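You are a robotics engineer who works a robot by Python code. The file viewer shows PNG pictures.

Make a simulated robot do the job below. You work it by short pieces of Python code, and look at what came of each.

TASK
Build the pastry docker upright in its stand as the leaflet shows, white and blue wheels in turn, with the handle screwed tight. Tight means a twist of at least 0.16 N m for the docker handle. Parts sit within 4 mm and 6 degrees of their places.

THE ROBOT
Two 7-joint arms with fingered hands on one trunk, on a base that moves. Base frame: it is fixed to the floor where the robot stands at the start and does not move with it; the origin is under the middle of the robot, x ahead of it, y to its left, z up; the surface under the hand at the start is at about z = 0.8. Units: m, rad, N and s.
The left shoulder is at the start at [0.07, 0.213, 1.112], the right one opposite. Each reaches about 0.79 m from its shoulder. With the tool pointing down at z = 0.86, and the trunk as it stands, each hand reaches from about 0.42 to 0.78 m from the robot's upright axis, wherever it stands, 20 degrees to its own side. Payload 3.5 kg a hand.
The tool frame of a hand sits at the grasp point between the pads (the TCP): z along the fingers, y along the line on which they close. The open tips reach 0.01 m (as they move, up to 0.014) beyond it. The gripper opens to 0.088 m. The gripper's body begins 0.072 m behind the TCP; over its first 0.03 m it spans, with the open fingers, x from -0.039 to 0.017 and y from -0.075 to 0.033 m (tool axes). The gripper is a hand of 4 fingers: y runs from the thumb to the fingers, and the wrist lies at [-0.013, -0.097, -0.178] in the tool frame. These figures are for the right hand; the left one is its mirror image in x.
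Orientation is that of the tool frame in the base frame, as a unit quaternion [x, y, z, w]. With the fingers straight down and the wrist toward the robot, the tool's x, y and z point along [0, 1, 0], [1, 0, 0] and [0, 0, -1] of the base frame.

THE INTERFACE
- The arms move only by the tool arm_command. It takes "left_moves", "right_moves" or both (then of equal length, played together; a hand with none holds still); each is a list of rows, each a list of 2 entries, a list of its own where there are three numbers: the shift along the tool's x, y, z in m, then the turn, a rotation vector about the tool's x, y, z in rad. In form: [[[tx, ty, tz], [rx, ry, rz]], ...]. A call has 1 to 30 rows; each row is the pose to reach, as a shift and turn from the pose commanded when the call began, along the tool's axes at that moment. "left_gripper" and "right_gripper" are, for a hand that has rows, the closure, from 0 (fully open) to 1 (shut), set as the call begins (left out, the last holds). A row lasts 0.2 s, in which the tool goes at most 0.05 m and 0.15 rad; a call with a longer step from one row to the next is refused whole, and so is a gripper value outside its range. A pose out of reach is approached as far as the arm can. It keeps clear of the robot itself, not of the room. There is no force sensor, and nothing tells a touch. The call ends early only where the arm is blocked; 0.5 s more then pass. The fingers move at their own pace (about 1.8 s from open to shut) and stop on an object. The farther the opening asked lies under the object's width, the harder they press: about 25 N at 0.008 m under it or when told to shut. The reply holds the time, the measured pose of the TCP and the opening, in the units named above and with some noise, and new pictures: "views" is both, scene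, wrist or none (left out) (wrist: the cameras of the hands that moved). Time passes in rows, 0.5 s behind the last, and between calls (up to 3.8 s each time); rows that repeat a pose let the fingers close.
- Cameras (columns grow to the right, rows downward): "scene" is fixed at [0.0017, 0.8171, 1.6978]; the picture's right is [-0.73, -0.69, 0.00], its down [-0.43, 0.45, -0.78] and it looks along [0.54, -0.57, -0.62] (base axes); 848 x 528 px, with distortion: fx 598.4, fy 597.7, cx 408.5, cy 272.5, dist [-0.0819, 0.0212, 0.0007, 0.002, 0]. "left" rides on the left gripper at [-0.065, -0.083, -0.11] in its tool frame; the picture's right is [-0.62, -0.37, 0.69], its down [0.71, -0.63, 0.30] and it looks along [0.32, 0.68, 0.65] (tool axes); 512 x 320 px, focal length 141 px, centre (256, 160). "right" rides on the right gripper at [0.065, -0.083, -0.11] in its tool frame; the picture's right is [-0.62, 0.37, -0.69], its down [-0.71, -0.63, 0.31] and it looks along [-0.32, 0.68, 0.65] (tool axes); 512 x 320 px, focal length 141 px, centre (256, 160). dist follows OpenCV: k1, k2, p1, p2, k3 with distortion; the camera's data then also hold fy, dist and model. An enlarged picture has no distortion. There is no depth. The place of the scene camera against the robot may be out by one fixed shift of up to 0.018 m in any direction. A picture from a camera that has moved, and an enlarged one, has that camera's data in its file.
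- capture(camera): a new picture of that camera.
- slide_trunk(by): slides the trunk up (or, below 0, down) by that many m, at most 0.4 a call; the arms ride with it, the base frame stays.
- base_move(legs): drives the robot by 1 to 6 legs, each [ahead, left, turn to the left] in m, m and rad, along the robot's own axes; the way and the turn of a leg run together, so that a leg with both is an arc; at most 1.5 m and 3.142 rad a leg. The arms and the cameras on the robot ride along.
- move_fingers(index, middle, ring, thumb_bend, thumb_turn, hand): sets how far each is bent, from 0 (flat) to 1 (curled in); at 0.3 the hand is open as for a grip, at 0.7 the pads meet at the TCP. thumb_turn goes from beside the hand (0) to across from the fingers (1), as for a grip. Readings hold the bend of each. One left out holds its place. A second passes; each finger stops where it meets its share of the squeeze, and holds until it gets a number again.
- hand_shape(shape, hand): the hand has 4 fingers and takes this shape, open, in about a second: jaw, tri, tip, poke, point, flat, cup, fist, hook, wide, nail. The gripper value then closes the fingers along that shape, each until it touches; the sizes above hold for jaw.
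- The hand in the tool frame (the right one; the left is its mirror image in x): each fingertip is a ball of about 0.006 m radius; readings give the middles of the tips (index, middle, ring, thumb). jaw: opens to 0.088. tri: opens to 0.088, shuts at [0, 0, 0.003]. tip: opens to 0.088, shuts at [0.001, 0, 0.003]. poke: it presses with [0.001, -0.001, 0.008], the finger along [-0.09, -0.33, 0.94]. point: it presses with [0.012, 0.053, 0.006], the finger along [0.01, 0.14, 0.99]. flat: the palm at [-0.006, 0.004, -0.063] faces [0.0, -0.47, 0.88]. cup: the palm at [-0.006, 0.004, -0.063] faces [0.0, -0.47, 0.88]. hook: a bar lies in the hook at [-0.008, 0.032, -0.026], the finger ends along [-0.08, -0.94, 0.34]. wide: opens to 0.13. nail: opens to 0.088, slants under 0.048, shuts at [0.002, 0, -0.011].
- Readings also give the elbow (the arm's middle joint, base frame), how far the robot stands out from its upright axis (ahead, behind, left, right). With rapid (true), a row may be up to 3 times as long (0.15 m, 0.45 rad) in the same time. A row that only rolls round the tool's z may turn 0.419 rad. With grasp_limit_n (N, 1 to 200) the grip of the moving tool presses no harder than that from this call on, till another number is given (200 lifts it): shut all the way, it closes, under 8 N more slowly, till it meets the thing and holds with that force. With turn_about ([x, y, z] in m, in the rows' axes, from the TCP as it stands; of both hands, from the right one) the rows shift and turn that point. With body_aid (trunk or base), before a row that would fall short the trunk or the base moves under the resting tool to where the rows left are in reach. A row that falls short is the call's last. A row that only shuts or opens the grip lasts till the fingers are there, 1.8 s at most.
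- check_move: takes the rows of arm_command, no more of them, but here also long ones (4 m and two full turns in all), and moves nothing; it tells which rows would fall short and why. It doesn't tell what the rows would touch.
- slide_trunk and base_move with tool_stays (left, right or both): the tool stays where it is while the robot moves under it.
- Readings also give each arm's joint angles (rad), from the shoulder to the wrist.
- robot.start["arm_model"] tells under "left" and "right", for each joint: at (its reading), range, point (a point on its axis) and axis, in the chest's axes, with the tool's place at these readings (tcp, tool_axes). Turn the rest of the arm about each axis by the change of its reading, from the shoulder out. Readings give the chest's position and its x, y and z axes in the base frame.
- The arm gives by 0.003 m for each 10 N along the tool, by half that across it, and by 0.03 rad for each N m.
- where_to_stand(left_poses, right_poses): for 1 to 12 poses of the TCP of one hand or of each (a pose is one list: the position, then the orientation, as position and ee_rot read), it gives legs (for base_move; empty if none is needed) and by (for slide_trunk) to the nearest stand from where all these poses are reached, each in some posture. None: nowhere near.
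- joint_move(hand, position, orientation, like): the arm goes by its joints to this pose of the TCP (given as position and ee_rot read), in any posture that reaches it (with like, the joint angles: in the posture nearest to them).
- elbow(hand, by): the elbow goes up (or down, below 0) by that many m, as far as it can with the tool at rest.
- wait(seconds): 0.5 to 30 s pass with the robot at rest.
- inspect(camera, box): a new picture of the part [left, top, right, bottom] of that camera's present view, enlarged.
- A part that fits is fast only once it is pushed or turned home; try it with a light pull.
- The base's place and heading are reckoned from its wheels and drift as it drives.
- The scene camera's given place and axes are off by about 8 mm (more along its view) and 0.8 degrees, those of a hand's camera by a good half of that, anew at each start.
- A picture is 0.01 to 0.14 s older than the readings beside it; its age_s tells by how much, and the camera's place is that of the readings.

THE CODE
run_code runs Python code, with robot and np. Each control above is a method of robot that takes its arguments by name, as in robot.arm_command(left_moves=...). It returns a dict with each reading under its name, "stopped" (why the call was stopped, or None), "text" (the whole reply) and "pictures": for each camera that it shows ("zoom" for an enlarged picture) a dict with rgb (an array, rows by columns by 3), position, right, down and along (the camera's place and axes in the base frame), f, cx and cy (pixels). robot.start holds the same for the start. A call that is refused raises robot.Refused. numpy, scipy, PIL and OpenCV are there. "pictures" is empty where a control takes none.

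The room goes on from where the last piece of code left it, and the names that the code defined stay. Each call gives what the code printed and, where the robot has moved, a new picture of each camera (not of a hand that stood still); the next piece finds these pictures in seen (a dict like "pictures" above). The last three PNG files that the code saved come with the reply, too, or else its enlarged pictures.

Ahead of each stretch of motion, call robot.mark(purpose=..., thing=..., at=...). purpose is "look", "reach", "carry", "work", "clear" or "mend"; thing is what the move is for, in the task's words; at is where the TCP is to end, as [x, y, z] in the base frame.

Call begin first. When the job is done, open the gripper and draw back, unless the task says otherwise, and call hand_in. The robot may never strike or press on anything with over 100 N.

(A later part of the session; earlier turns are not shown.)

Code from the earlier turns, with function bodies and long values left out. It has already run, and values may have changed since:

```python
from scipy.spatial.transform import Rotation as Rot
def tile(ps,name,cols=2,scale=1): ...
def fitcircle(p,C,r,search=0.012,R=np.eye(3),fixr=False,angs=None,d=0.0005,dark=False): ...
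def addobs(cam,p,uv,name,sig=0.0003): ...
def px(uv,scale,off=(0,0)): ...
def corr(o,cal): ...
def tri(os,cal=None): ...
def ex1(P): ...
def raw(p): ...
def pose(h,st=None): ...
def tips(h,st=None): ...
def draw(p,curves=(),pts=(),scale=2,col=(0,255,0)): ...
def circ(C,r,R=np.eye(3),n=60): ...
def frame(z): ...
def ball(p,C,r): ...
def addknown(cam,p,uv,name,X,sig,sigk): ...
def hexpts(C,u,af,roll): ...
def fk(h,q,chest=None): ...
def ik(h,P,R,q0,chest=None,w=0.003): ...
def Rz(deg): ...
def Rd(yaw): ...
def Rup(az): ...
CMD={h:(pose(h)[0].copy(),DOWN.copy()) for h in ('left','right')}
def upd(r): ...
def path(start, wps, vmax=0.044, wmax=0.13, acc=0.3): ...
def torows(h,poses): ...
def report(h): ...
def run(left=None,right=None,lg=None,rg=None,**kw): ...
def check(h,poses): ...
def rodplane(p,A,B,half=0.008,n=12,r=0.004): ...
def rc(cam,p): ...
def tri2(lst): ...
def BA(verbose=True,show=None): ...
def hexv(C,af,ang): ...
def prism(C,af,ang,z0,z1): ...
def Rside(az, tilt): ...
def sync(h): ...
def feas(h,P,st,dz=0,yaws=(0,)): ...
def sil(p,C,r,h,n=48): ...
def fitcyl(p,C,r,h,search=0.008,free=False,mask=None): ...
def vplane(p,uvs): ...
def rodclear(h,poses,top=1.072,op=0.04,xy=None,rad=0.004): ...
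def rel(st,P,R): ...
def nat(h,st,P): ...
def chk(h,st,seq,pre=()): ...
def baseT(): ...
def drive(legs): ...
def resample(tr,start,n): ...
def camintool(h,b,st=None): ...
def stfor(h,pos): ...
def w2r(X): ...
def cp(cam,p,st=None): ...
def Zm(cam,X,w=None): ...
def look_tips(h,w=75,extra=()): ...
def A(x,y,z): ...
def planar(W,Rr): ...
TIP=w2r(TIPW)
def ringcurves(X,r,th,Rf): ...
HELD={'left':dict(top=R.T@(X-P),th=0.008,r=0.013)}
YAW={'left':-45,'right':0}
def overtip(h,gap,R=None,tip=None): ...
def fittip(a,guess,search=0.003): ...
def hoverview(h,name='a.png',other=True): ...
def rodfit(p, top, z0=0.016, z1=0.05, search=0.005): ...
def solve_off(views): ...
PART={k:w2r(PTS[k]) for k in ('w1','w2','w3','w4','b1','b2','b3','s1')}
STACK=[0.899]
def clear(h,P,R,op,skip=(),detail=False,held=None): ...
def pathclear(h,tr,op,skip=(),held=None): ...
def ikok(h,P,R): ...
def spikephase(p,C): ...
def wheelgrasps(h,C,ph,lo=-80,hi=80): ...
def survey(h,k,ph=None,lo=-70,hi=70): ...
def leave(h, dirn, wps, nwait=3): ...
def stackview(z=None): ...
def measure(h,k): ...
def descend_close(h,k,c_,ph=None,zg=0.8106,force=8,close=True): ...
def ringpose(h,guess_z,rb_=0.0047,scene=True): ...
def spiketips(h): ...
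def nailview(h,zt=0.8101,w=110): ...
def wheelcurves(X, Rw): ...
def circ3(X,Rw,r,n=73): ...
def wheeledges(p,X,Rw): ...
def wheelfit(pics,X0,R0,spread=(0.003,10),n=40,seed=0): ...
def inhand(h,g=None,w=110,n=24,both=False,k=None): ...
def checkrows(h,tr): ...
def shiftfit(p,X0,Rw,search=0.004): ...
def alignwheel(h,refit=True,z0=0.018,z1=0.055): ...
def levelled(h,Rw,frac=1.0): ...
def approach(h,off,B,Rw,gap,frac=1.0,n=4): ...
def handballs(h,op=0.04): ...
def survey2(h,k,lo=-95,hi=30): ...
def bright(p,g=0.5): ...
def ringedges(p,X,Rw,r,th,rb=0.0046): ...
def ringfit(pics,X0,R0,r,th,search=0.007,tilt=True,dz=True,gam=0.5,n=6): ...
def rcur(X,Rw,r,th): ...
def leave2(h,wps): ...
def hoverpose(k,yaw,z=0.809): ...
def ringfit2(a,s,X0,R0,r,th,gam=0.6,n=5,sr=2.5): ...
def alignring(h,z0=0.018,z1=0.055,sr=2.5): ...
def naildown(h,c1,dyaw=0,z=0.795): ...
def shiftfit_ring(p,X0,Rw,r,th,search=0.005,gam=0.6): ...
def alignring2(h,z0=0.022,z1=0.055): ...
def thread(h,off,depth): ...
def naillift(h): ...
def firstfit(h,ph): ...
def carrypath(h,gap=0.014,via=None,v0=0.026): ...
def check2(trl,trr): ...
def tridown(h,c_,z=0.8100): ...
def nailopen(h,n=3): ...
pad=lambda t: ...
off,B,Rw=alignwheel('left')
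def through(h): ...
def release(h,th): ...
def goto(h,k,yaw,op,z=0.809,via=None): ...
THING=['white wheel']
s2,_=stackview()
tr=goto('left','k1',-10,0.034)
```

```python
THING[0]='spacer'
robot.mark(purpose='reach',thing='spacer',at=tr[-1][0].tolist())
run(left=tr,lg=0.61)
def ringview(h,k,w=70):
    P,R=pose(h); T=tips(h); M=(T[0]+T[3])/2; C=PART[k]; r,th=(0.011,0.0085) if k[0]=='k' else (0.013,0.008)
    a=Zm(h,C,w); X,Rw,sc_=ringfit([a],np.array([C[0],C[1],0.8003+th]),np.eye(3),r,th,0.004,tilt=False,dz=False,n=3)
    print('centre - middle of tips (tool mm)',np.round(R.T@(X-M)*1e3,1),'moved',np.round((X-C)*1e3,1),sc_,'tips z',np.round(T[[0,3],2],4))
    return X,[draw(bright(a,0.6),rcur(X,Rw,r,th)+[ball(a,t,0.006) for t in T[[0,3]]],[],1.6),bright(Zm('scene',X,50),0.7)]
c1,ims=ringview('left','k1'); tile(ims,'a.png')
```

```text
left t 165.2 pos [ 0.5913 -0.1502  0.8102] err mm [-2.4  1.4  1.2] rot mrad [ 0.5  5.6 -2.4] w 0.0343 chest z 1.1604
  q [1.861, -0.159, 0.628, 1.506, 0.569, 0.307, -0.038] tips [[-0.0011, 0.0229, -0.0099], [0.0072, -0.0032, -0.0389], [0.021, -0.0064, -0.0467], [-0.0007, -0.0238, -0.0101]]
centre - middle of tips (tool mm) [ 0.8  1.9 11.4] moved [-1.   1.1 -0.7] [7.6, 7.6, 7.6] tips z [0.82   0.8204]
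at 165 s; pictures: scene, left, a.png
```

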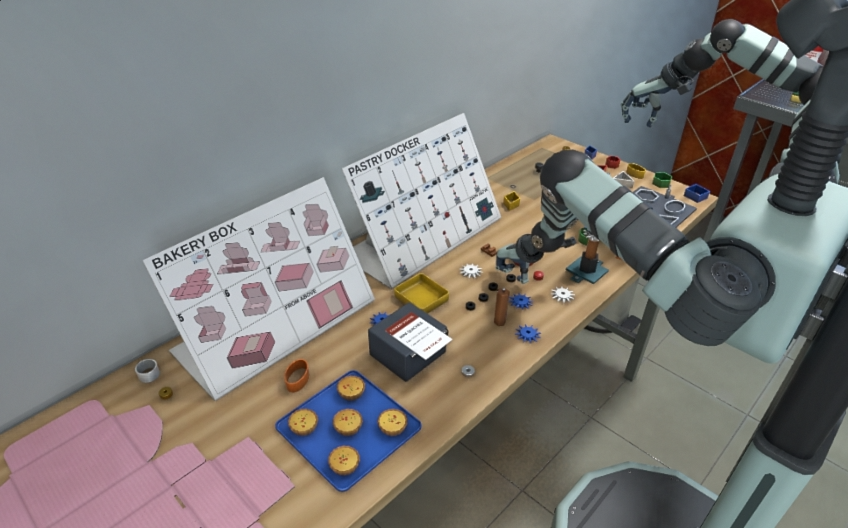

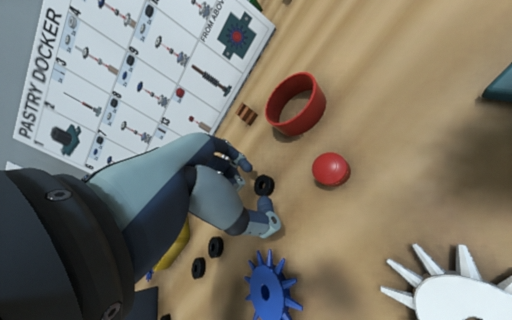

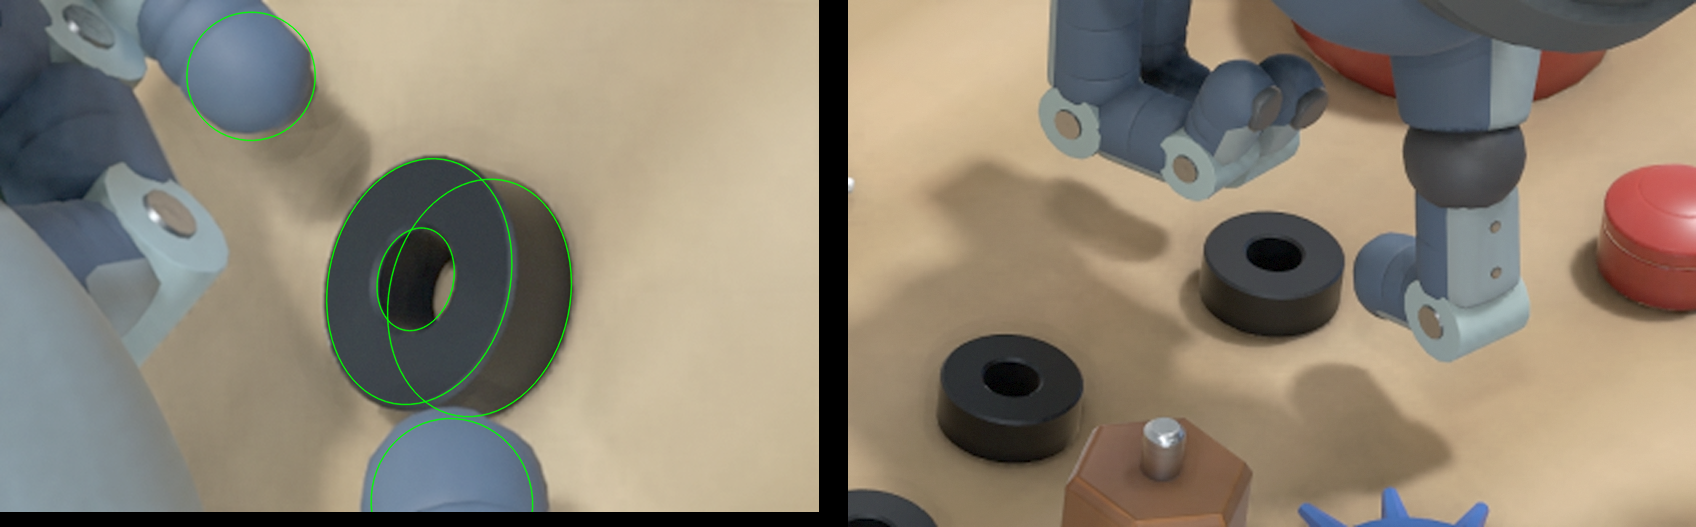

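```python
run(left=naildown('left',c1,z=0.7955))
run(left=[CMD['left']]*5,lg=1.0,grasp_limit_n=5)
print(tips('left')[[0,3],2])
robot.mark(purpose='carry',thing='spacer',at=(CMD['left'][0]+[0,0,0.04]).tolist())
run(left=naillift('left'))
def ringinhand(h,r=0.011,th=0.0085,first=False):
    P,R=pose(h); T=tips(h); M=(T[0]+T[3])/2
    if first: g=M+[0,0,0.002]; Rf=R@np.diag([1,-1,-1.])
    else: g=P+R@HELD[h]['top']; Rf=R@HELD[h]['Rw']
    a=Zm(h,g,60); X,Rw,sc_=ringfit([a],g,Rf,r,th,0.004 if first else 0.002,n=5)
    HELD[h]=dict(top=R.T@(X-P),Rw=R.T@Rw,th=th,r=r); print('top in tool',np.round(HELD[h]['top']*1e3,1),'axis',np.round(HELD[h]['Rw'][:,2],3),sc_)
    s=Zm('scene',X,40)
    return [draw(bright(a,0.6),rcur(X,Rw,r,th),[],1.6),draw(bright(s,0.7),rcur(X,Rw,r,th),[],1)]
tile(ringinhand('left',first=True),'a.png')
```

```text
left t 166.2 pos [ 0.5946 -0.1504  0.7959] err mm [-1.   0.8  0.4] rot mrad [ 0.2  2.8 -2.4] w 0.0342 chest z 1.1604
  q [1.822, -0.166, 0.607, 1.473, 0.548, 0.316, -0.051] tips [[-0.0004, 0.0228, -0.0115], [0.0072, -0.0032, -0.0389], [0.021, -0.0064, -0.0467], [-0.0007, -0.0238, -0.0101]]
left t 167.7 pos [ 0.594  -0.1489  0.7951] err mm [-1.6  2.3 -0.4] rot mrad [ 0.5  5.6 -2.4] w 0.0185 chest z 1.1604
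  q [1.82, -0.166, 0.607, 1.473, 0.548, 0.316, -0.051] tips [[-0.0028, 0.0148, -0.0113], [0.0072, -0.0034, -0.042], [0.02, -0.0062, -0.049], [-0.0019, -0.0172, -0.0125]]
[0.8063 0.8077]
left t 169.4 pos [ 0.5943 -0.1501  0.8349] err mm [-1.3  1.1 -0.6] rot mrad [ 0.5  5.6 -2.4] w 0.0168 chest z 1.1603
  q [1.93, -0.141, 0.651, 1.546, 0.585, 0.271, -0.028] tips [[-0.0019, 0.0141, -0.0103], [0.0069, -0.0018, -0.048], [0.0208, -0.0055, -0.0533], [-0.0017, -0.0163, -0.0112]]
top in tool [ -4.4  -1.6 -14. ] axis [-0.015  0.006 -1.   ] [8.15, 8.15, 8.15]
at 169 s; pictures: scene, left, a.png
```

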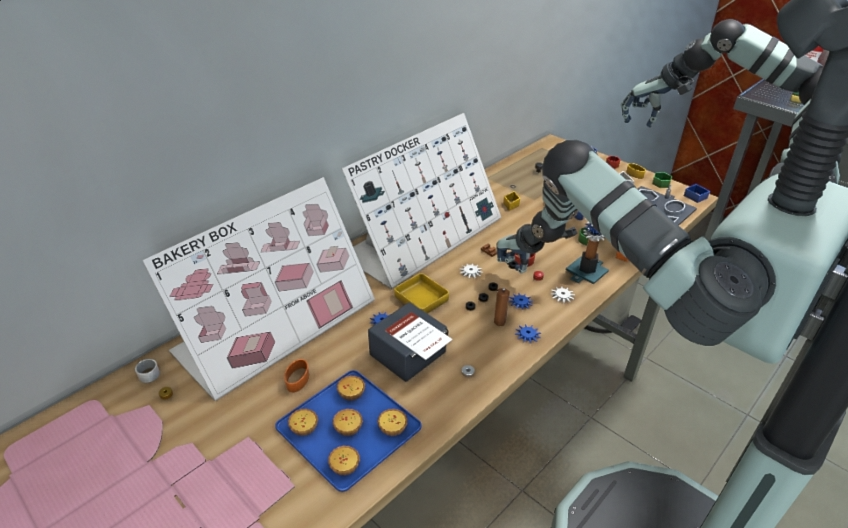

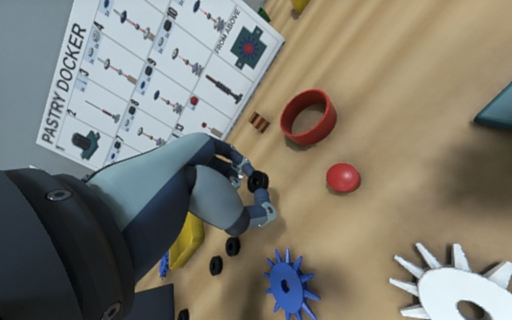

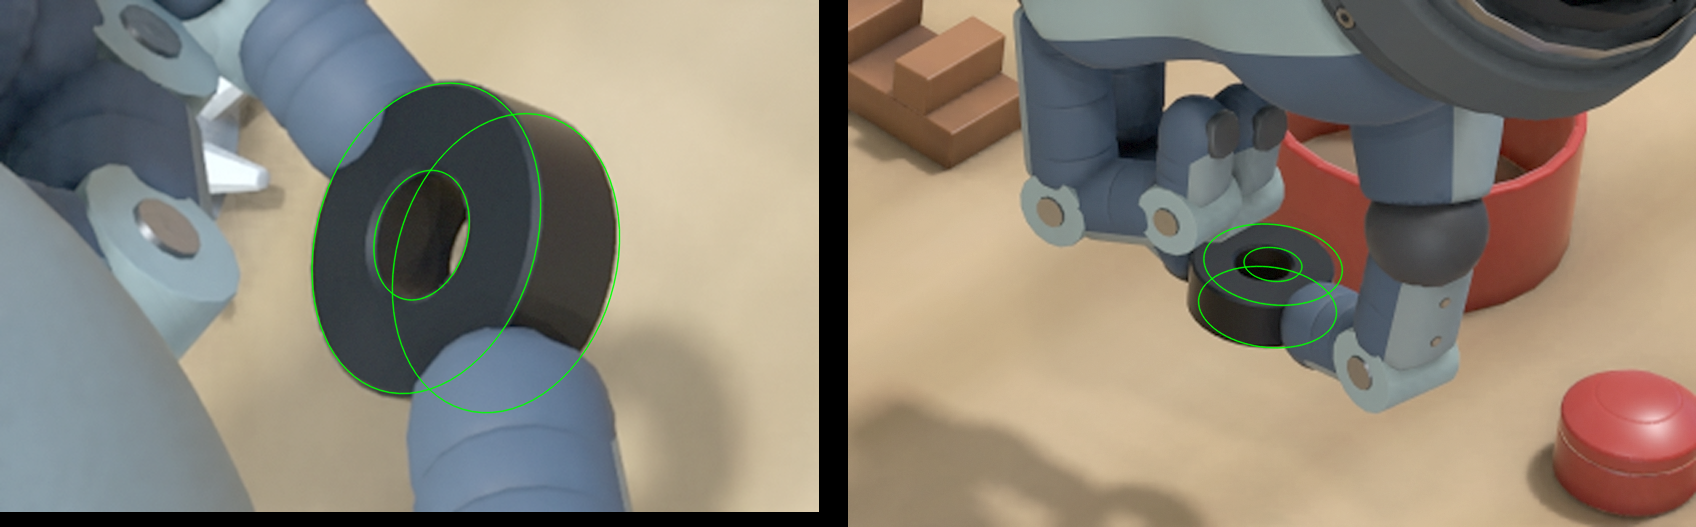

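```python
del PART['k1']
def carry(h,gap=0.008,via=None,bias=(0,0.0012)):
    sync(h); c=CMD[h]; H=HELD[h]; R=Rd(YAW[h]); n=R@H['Rw'][:,2]
    if n[2]<0.9994: R=Rot.from_rotvec(np.cross(n,[0,0,1])*(0.6 if H['r']>0.015 else 1)).as_matrix()@R
    G_=TIP+[bias[0],bias[1],gap]-R@(H['top']-H['th']*H['Rw'][:,2]); p=c[0]; d=(G_-p)*[1,1,0]; L=np.linalg.norm(d); u=d/L
    wps=[dict(p=[p[0],p[1],0.96] if via is None else via,v=0.03,r=0.06),dict(p=G_-u*min(0.10,0.7*L)+[0,0,0.026],R=R,v=0.038,r=0.06),dict(p=G_+[0,0,0.018],v=0.03,r=0.015),dict(p=G_,v=0.010)]
    tr=path(c,wps,acc=0.2); cl=pathclear(h,tr[:-3],0.03,held=H['r']+0.011*(H['r']>0.015)); ck=checkrows(h,tr).split('\n')[0]; print(len(tr),cl,ck)
    assert cl[0][0]>3 and ck.startswith('every')
    robot.mark(purpose='carry',thing=THING[0],at=G_.tolist()); run(**{h:tr})
def alignring3(h):
    ringinhand(h,HELD[h]['r'],HELD[h]['th']); return alignring2(h)
carry('left')
off,B,Rw=alignring3('left')
```

```text
16 ((np.float64(18.0), 'rod'), 12) every row is in reach
left t 172.9 pos [ 0.4821 -0.3044  1.073 ] err mm [ 0.5 -0.1 -0.4] rot mrad [ 5.5  2.3 -1.4] w 0.0167 chest z 1.1615
  q [2.478, -0.18, 1.072, 1.627, 0.541, -0.241, -0.286] tips [[-0.0019, 0.0141, -0.0103], [0.0069, -0.0018, -0.048], [0.0208, -0.0055, -0.0533], [-0.0017, -0.0163, -0.0112]]
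top in tool [ -4.6  -1.8 -14.2] axis [-0.011  0.008 -1.   ] [8.54, 8.54, 8.54]
hand shift [0.1 0. ] 7.94 scene shift [-1.5  0.4] 4.75
rod hand 1.15 (0.0079, 40) scene 0.15 (0.0078000000000000005, 40)
sideways mm [-0.16  2.01] dirs [[0.13, 0.99], [0.92, 0.39]]
bore bottom - shaft mm [ 2.39 -0.48] gap by readings 7.9 by scene 8.3 axis [ 0.    -0.019  1.   ]
at 173 s; pictures: scene, left, a.png
```

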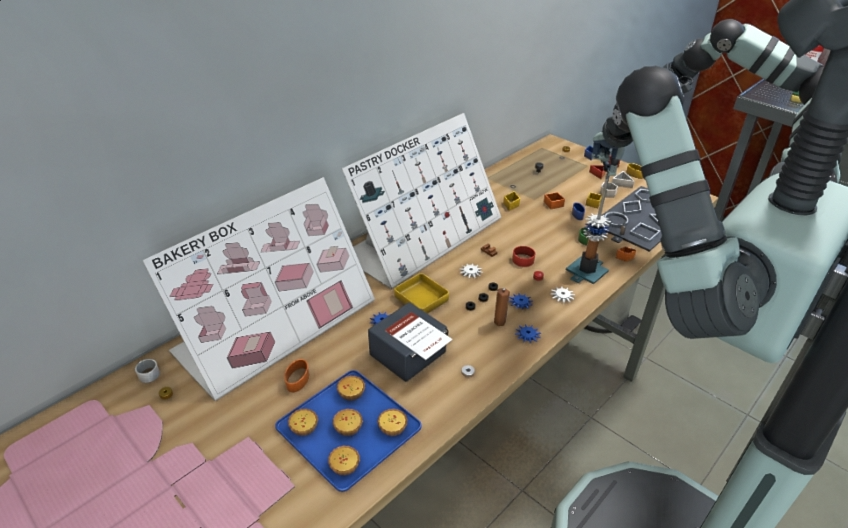

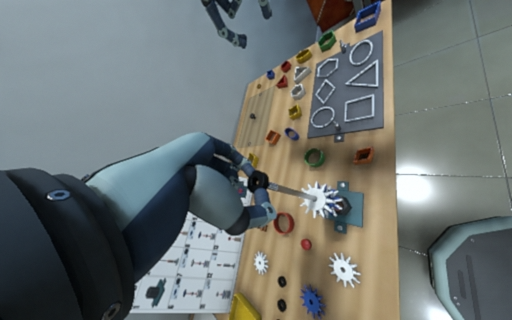

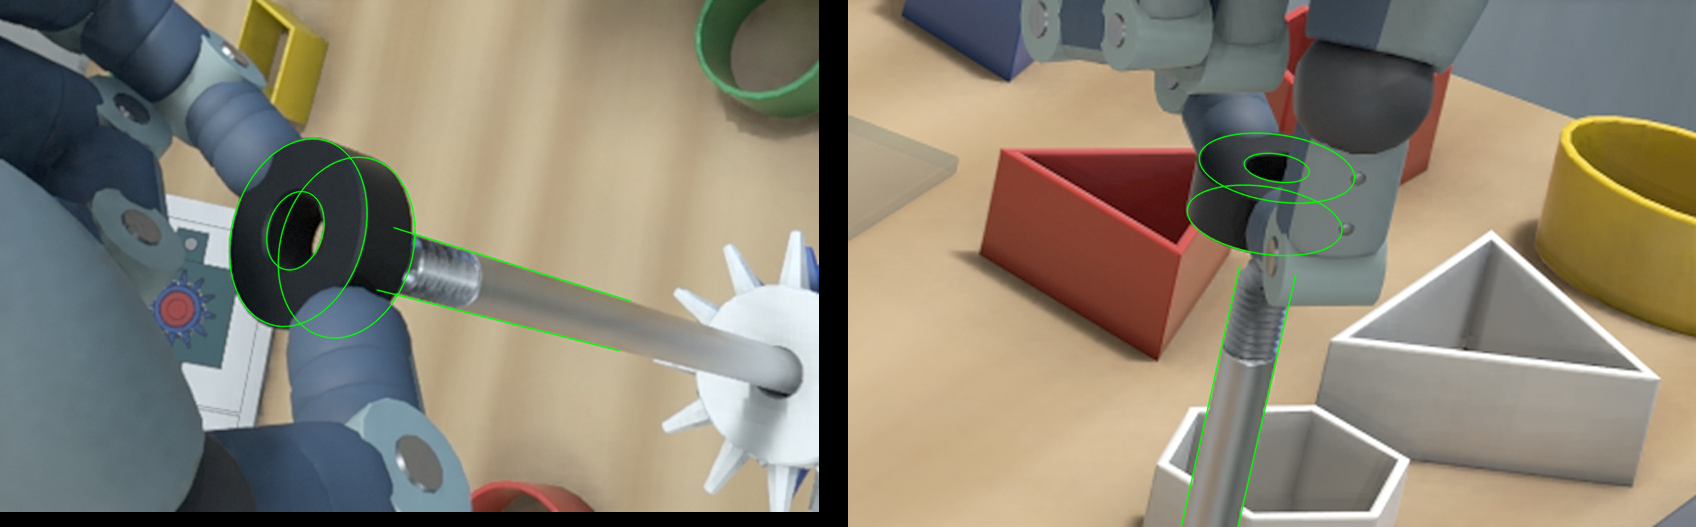

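```python
run(left=approach('left',off,B,Rw,0.002,frac=0.7))
off,B,Rw=alignring2('left')
```

```text
left t 173.6 pos [ 0.4787 -0.3032  1.0673] err mm [-0.5  0.7 -0.2] rot mrad [7.4 4.1 0.5] w 0.0167 chest z 1.1615
  q [2.47, -0.171, 1.07, 1.651, 0.534, -0.211, -0.278] tips [[-0.0019, 0.0141, -0.0103], [0.0069, -0.0018, -0.048], [0.0208, -0.0055, -0.0533], [-0.0017, -0.0163, -0.0112]]
hand shift [0.1 0. ] 8.12 scene shift [-2.3  0.4] 4.93
rod hand 1.6 (0.008, 40) scene 0.15 (0.0078000000000000005, 40)
sideways mm [0.15 0.16] dirs [[0.15, 0.99], [0.92, 0.39]]
bore bottom - shaft mm [0.12 0.14] gap by readings 2.2 by scene 2.6 axis [ 0.002 -0.008  1.   ]
at 174 s; pictures: scene, left, a.png
```

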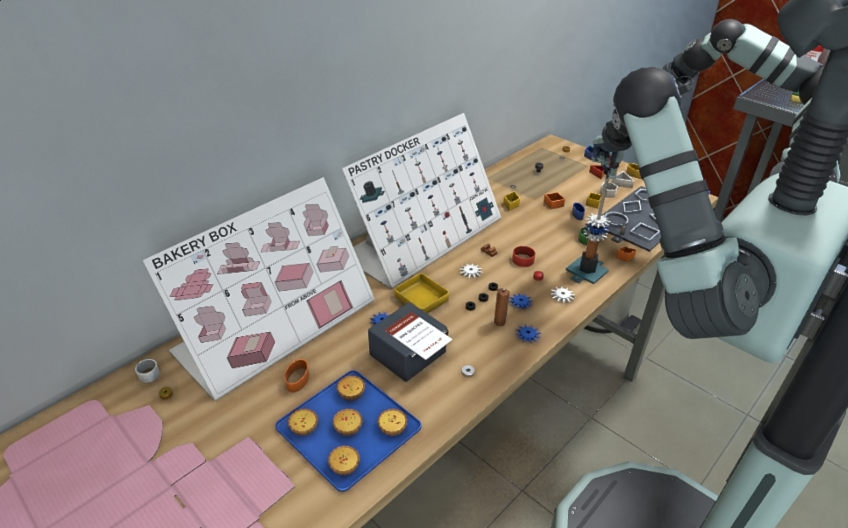

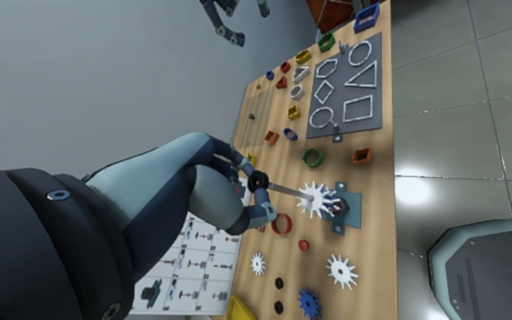

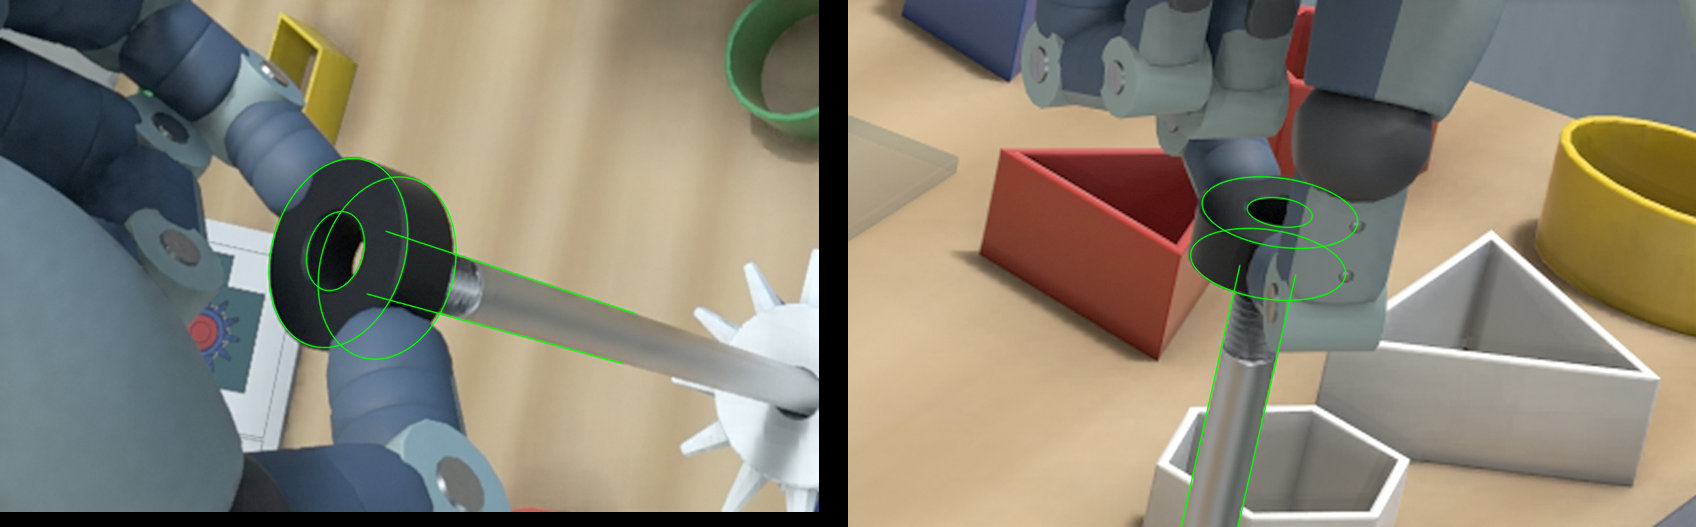

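```python
run(left=thread('left',off,0.014))
through('left')
for k in ('b1','b3','b4'): survey2('left',k,-110,80)
```

```text
left t 175.1 pos [ 0.4788 -0.3033  1.053 ] err mm [-0.3  0.7 -0.5] rot mrad [7.4 4.1 0.5] w 0.0163 chest z 1.1615
  q [2.447, -0.183, 1.056, 1.665, 0.524, -0.175, -0.272] tips [[-0.0018, 0.0131, -0.0102], [0.0069, -0.0018, -0.048], [0.0209, -0.0041, -0.0535], [-0.0017, -0.0163, -0.0112]]
   b1 yaw -91.7 (np.float64(-13.1), 'handle') ik 0.1
   b1 yaw -61.7 (np.float64(-16.3), 'handle') ik 0.2
   b1 yaw -31.7 (np.float64(4.5), 'handle') ik 0.2
   b1 yaw -1.7 (np.float64(14.4), 'k2') ik 0.1
   b1 yaw 28.3 (np.float64(21.6), 'k3') ik 0.2
   b1 yaw 58.3 (np.float64(16.3), 'w1') ik 0.3
   b3 yaw -89.5 (np.float64(13.3), 'handle') ik 0.2
   b3 yaw -59.5 (np.float64(11.7), 'handle') ik 0.3
   b3 yaw -29.5 (np.float64(9.7), 'handle') ik 0.3
   b3 yaw 0.5 (np.float64(-1.6), 'handle') ik 0.3
   b3 yaw 30.5 (np.float64(1.4), 'handle') ik 0.3
   b3 yaw 60.5 (np.float64(23.1), 'handle') ik 0.2
   b4 yaw -105.4 (np.float64(15.8), 'tray') ik 79.0
   b4 yaw -75.4 (np.float64(13.1), 'tray') ik 35.1
   b4 yaw -45.4 (np.float64(7.5), 'disp') ik 0.5
   b4 yaw -15.4 (np.float64(-5.7), 'disp') ik 0.1
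   b4 yaw 14.6 (np.float64(-5.8), 'disp') ik 0.1
   b4 yaw 44.6 (np.float64(2.5), 'disp') ik 0.1
   b4 yaw 74.6 (np.float64(12.7), 'disp') ik 1.0
at 175 s; pictures: scene, left, a.png
```

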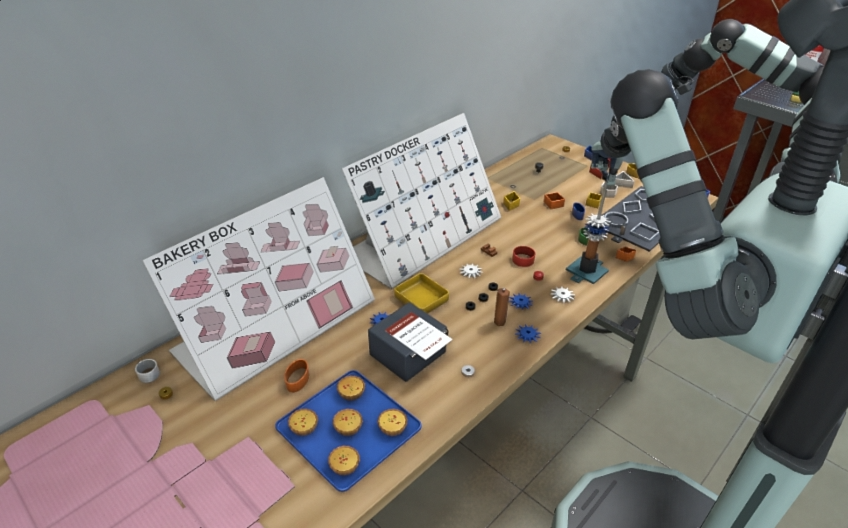

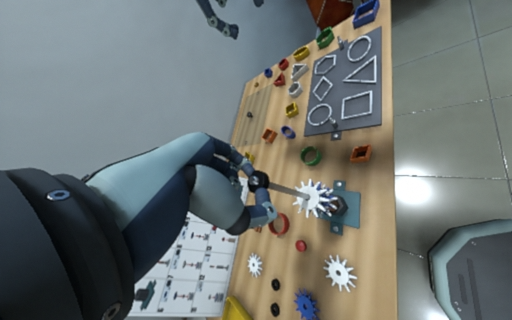

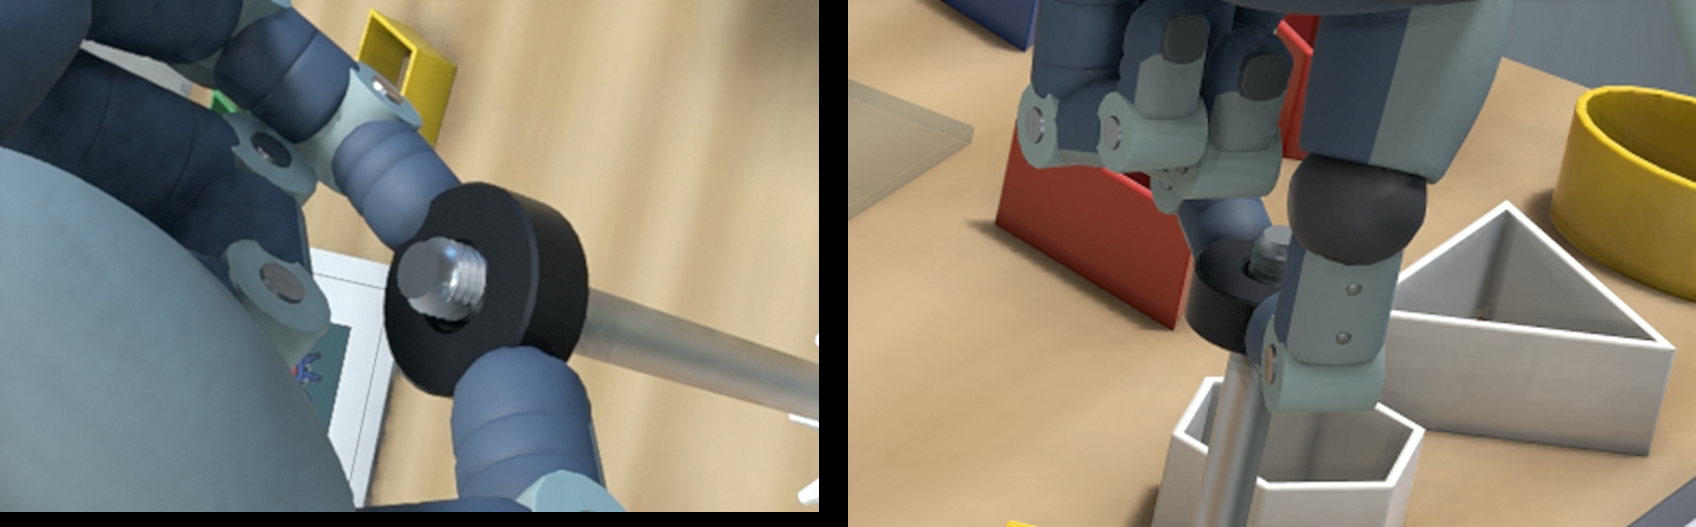

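```python
def letgo_goto(h,k,yaw,op,thing,th,z=0.809,via=None,nwait=2):
    tr=goto(h,k,yaw,op,z,via); THING[0]=thing
    robot.mark(purpose='reach',thing=thing,at=tr[-1][0].tolist())
    run(**{h:[CMD[h]]*nwait+tr,h[0]+'g':round(1-op/0.088,3)},grasp_limit_n=200); del HELD[h]; STACK[0]+=th
letgo_goto('left','b1',-1.7,0.051,'blue wheel',0.0085)
c1,ph,ims=nailview('left'); a=Zm('left',[TIP[0],TIP[1],0.93],110); tile(ims+[draw(a,[],[],1.6)],'a.png')
```

```text
16 ((np.float64(19.8), 'k2'), 12) every row is in reach
left t 180.4 pos [ 0.5278 -0.0993  0.8085] err mm [ 0.  -0.8 -0.5] rot mrad [ 5.7  2.7 -1.4] w 0.0504 chest z 1.1611
  q [1.932, -0.113, 0.627, 1.847, 0.723, 0.499, 0.284] tips [[0.0003, 0.0308, -0.0093], [0.0068, -0.003, -0.0405], [0.0206, -0.0063, -0.0468], [-0.0001, -0.0328, -0.0093]]
wheel centre - middle of tips (tool mm) [ 1.  -0.9  7.7] score 12.2 gap - pinch line deg 0.1 tips z [0.8177 0.8179]
at 180 s; pictures: scene, left, a.png
```

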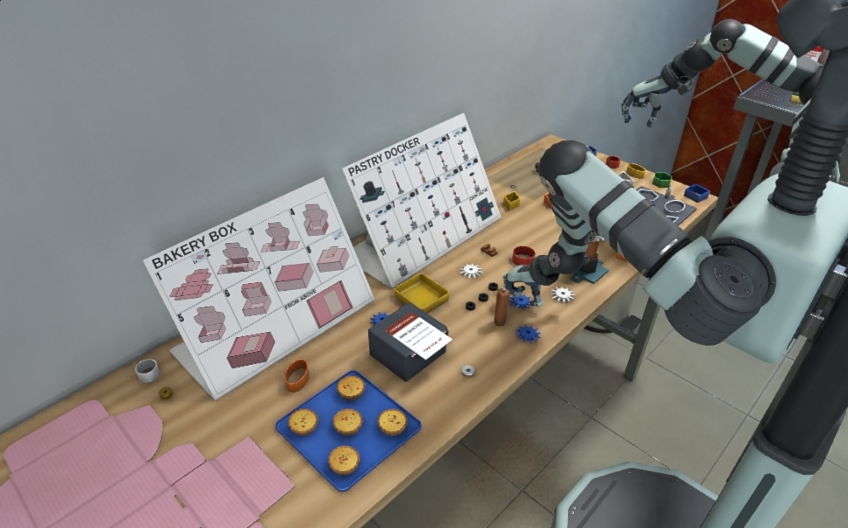

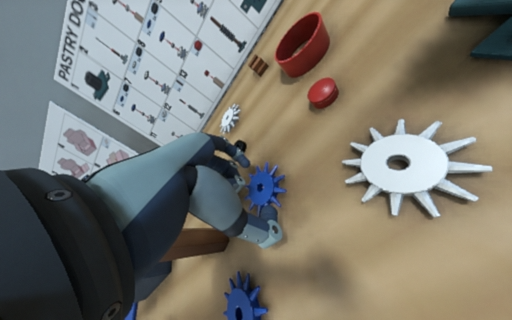

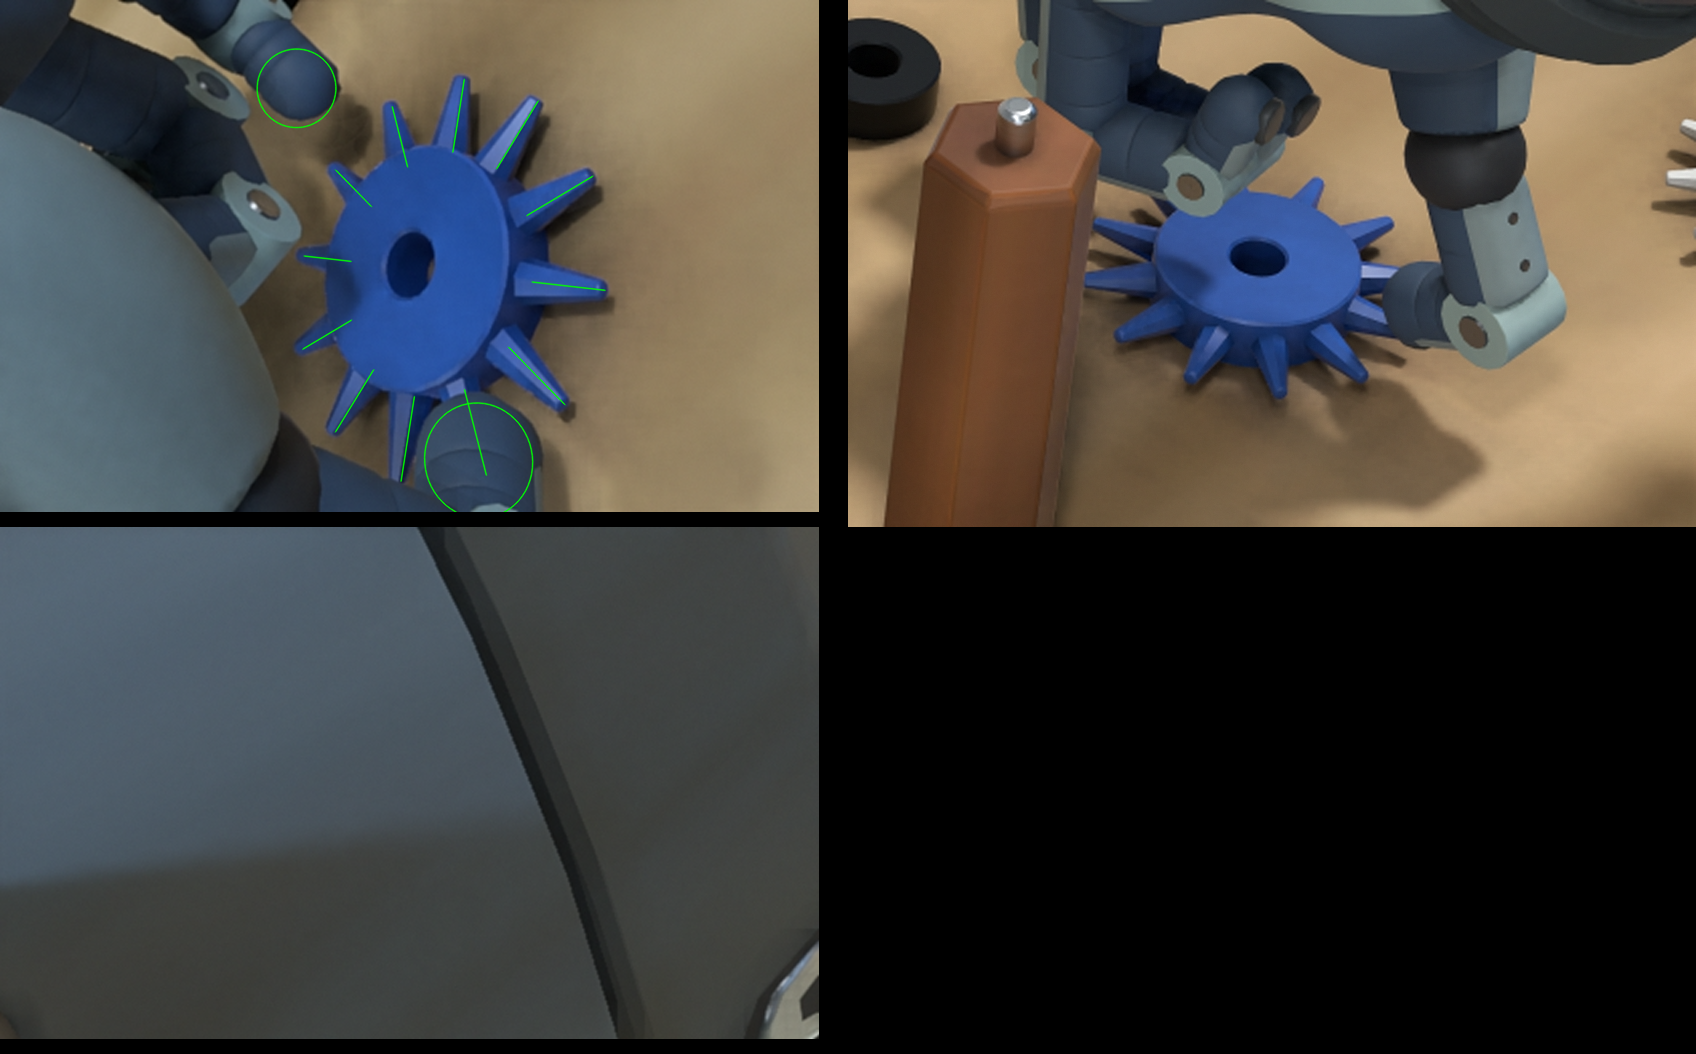

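```python
def nailpick(h,c1,z=0.795,dyaw=0):
    run(**{h:naildown(h,c1,dyaw,z)})
    run(**{h:[CMD[h]]*5,h[0]+'g':1.0},grasp_limit_n=5); print('tips z',tips(h)[[0,3],2])
    robot.mark(purpose='carry',thing=THING[0],at=(CMD[h][0]+[0,0,0.04]).tolist())
    run(**{h:naillift(h)})
nailpick('left',c1)
a,X,Rw=firstfit('left',ph)
b=Zm('right',[TIP[0],TIP[1],0.96],110)
tile([draw(a,wheelcurves(X,Rw),[],1.6),draw(b,[],[],1.6)],'a.png')
```

```text
left t 181.5 pos [ 0.5266 -0.099   0.7974] err mm [-0.3 -1.6  2.4] rot mrad [ 5.7 -0.1 -1.4] w 0.05 chest z 1.1619
  q [1.899, -0.12, 0.609, 1.831, 0.71, 0.522, 0.281] tips [[0.0003, 0.0308, -0.0093], [0.0068, -0.003, -0.0405], [0.0206, -0.0063, -0.0468], [0.0007, -0.0323, -0.0106]]
left t 183.0 pos [ 0.5289 -0.098   0.7962] err mm [ 2.  -0.6  1.2] rot mrad [ 5.7 -0.1 -1.4] w 0.0353 chest z 1.1618
  q [1.897, -0.12, 0.607, 1.829, 0.71, 0.524, 0.281] tips [[-0.0006, 0.0223, -0.0103], [0.0068, -0.003, -0.0405], [0.0206, -0.0063, -0.0468], [-0.0017, -0.0272, -0.0108]]
tips z [0.8065 0.807 ]
left t 184.7 pos [ 0.5275 -0.0977  0.8356] err mm [ 0.6 -0.3  0.6] rot mrad [ 5.7  2.7 -1.4] w 0.0293 chest z 1.1611
  q [2.016, -0.093, 0.658, 1.909, 0.744, 0.463, 0.304] tips [[-0.0012, 0.0134, -0.0085], [0.0068, -0.003, -0.0405], [0.0206, -0.0063, -0.0468], [0.0007, -0.0339, -0.0089]]
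left top in tool mm [-1.3 -9.5 -9.5] axis [ 0.051 -0.054 -0.997] score [np.float64(7.59), np.float64(7.59), np.float64(7.59)]
at 185 s; pictures: scene, left, a.png
```

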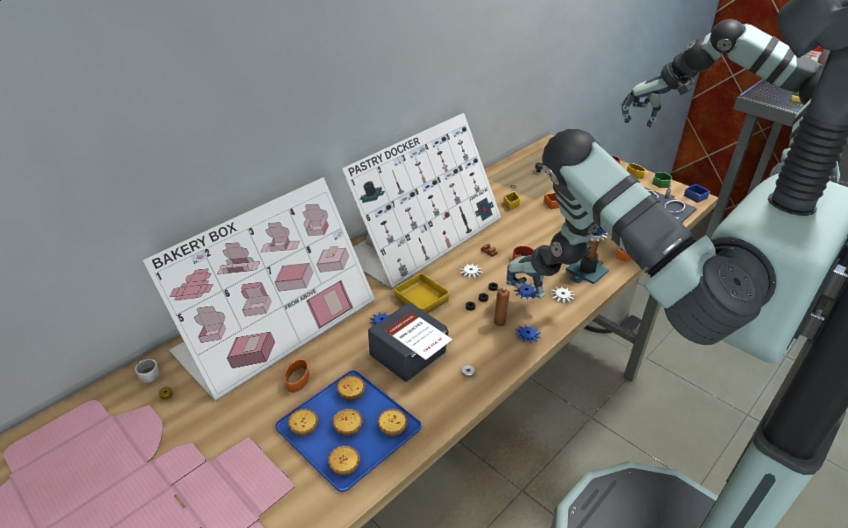

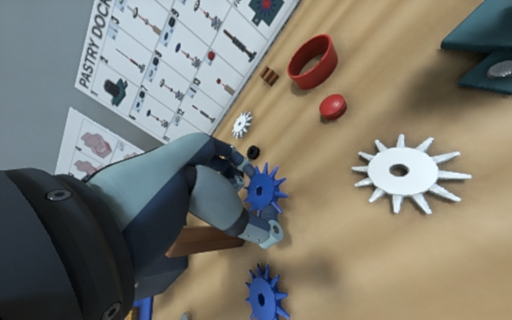

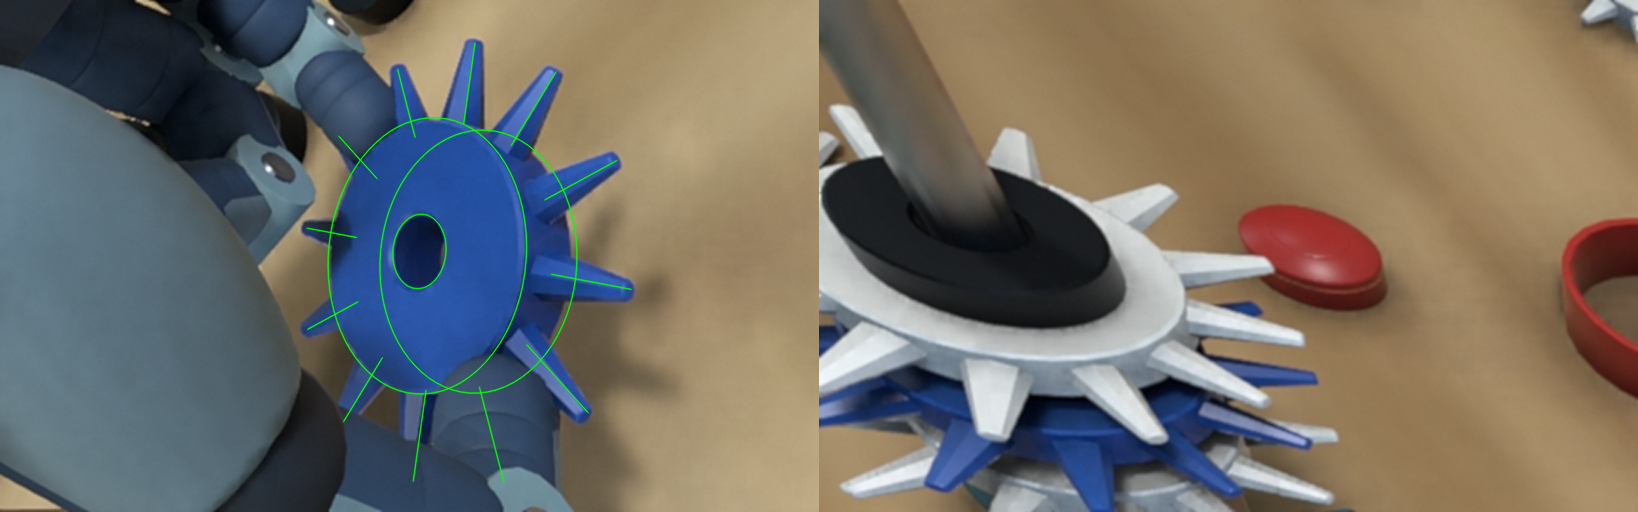

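```python
del PART['b1']
HELD['left']['top']=HELD['left']['top']*[1,1,0]+[0.0002,0.0003,-0.008]
carry('left',bias=(-0.0012,0.0014))
off,B,Rw=alignwheel('left')
```

```text
17 ((np.float64(16.7), 'rod'), 13) every row is in reach
left t 188.6 pos [ 0.4841 -0.3117  1.0805] err mm [ 0.7 -0.7 -0.1] rot mrad [3.9 1.5 3.1] w 0.0286 chest z 1.1615
  q [2.482, -0.225, 1.091, 1.541, 0.597, -0.316, -0.316] tips [[-0.0034, 0.0138, -0.0069], [0.0064, -0.0025, -0.0477], [0.021, -0.0056, -0.0531], [-0.0018, -0.0316, -0.0094]]
left top in tool mm [-1.8 -8.6 -8.1] axis [ 0.025 -0.029 -0.999] score [np.float64(7.9), np.float64(7.9), np.float64(7.89)]
scene shift [-1. -0.] 6.25
rod hand 1.0 (0.0078000000000000005, 40) scene 0.15 (0.0079, 40)
sideways mm [-0.93  0.3 ] dirs [[0.01, 1.0], [0.92, 0.39]]
bore bottom - shaft mm [ 0.72 -0.93] gap 8.0 axis [ 0.    -0.011  1.   ]
at 189 s; pictures: scene, left, a.png
```

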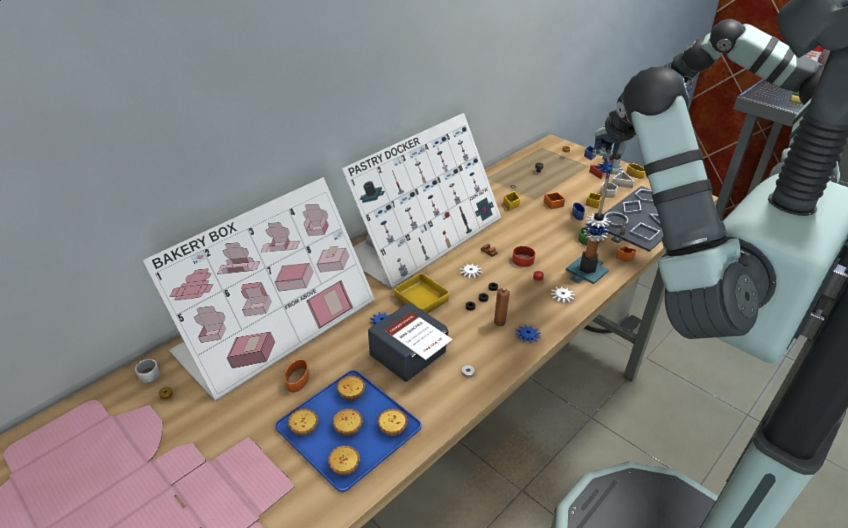

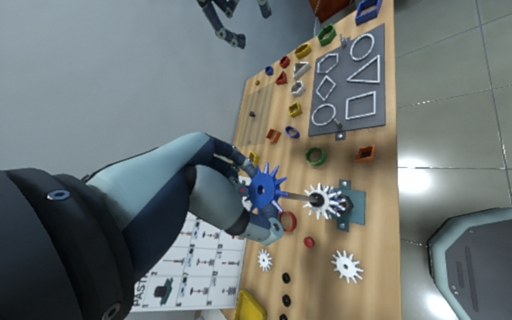

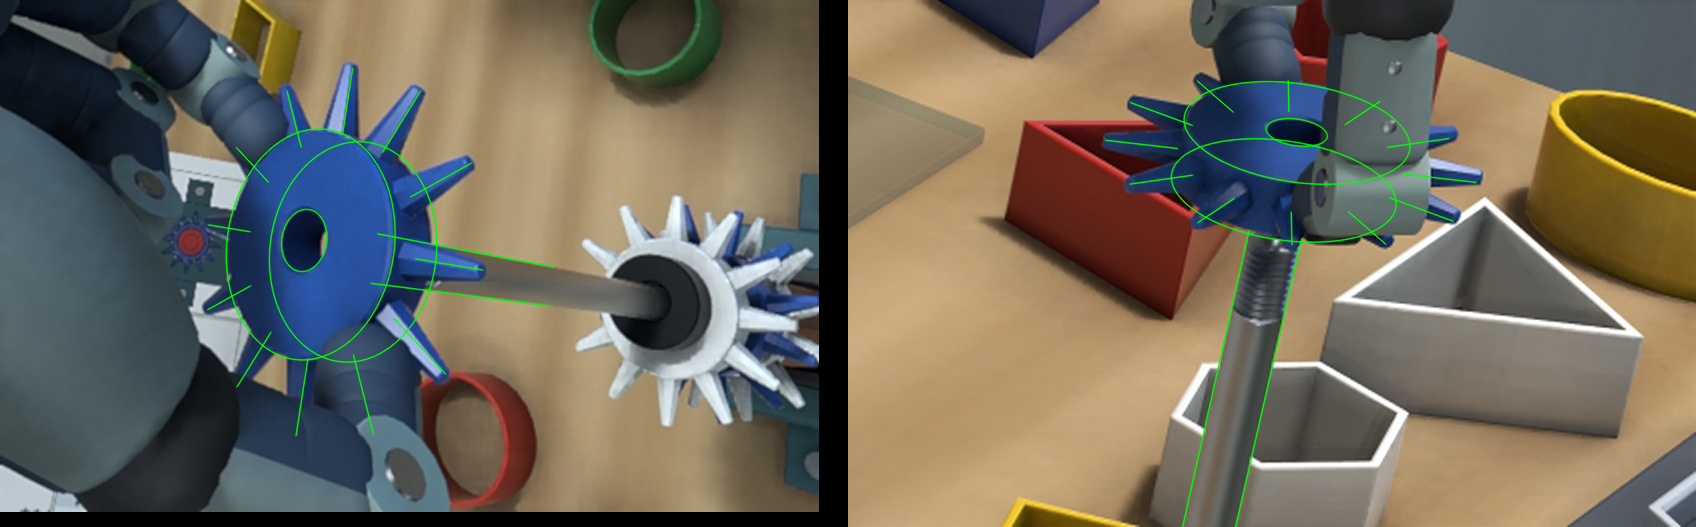

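```python
run(left=thread('left',off*0.85,0.020))
through('left')
for k in ('k2',): survey2('left',k,-60,30)
```

```text
left t 190.5 pos [ 0.4827 -0.3106  1.0609] err mm [-0.1 -0.4  0.3] rot mrad [ 3.9  1.8 -7.6] w 0.0286 chest z 1.1615
  q [2.452, -0.234, 1.073, 1.567, 0.579, -0.267, -0.314] tips [[-0.0034, 0.0138, -0.0069], [0.0064, -0.0025, -0.0477], [0.021, -0.0056, -0.0531], [-0.0018, -0.0316, -0.0094]]
   k2 yaw -60.0 (np.float64(-1.9), 'k3') ik 0.1
   k2 yaw -45.0 (np.float64(9.0), 'k3') ik 0.1
   k2 yaw -30.0 (np.float64(8.5), 'handle') ik 0.1
   k2 yaw -15.0 (np.float64(6.3), 'w3') ik 0.1
   k2 yaw 0.0 (np.float64(5.6), 'w3') ik 0.1
   k2 yaw 15.0 (np.float64(9.5), 'w3') ik 0.1
   k2 yaw 30.0 (np.float64(13.0), 'k3') ik 0.1
at 190 s; pictures: scene, left, a.png
```

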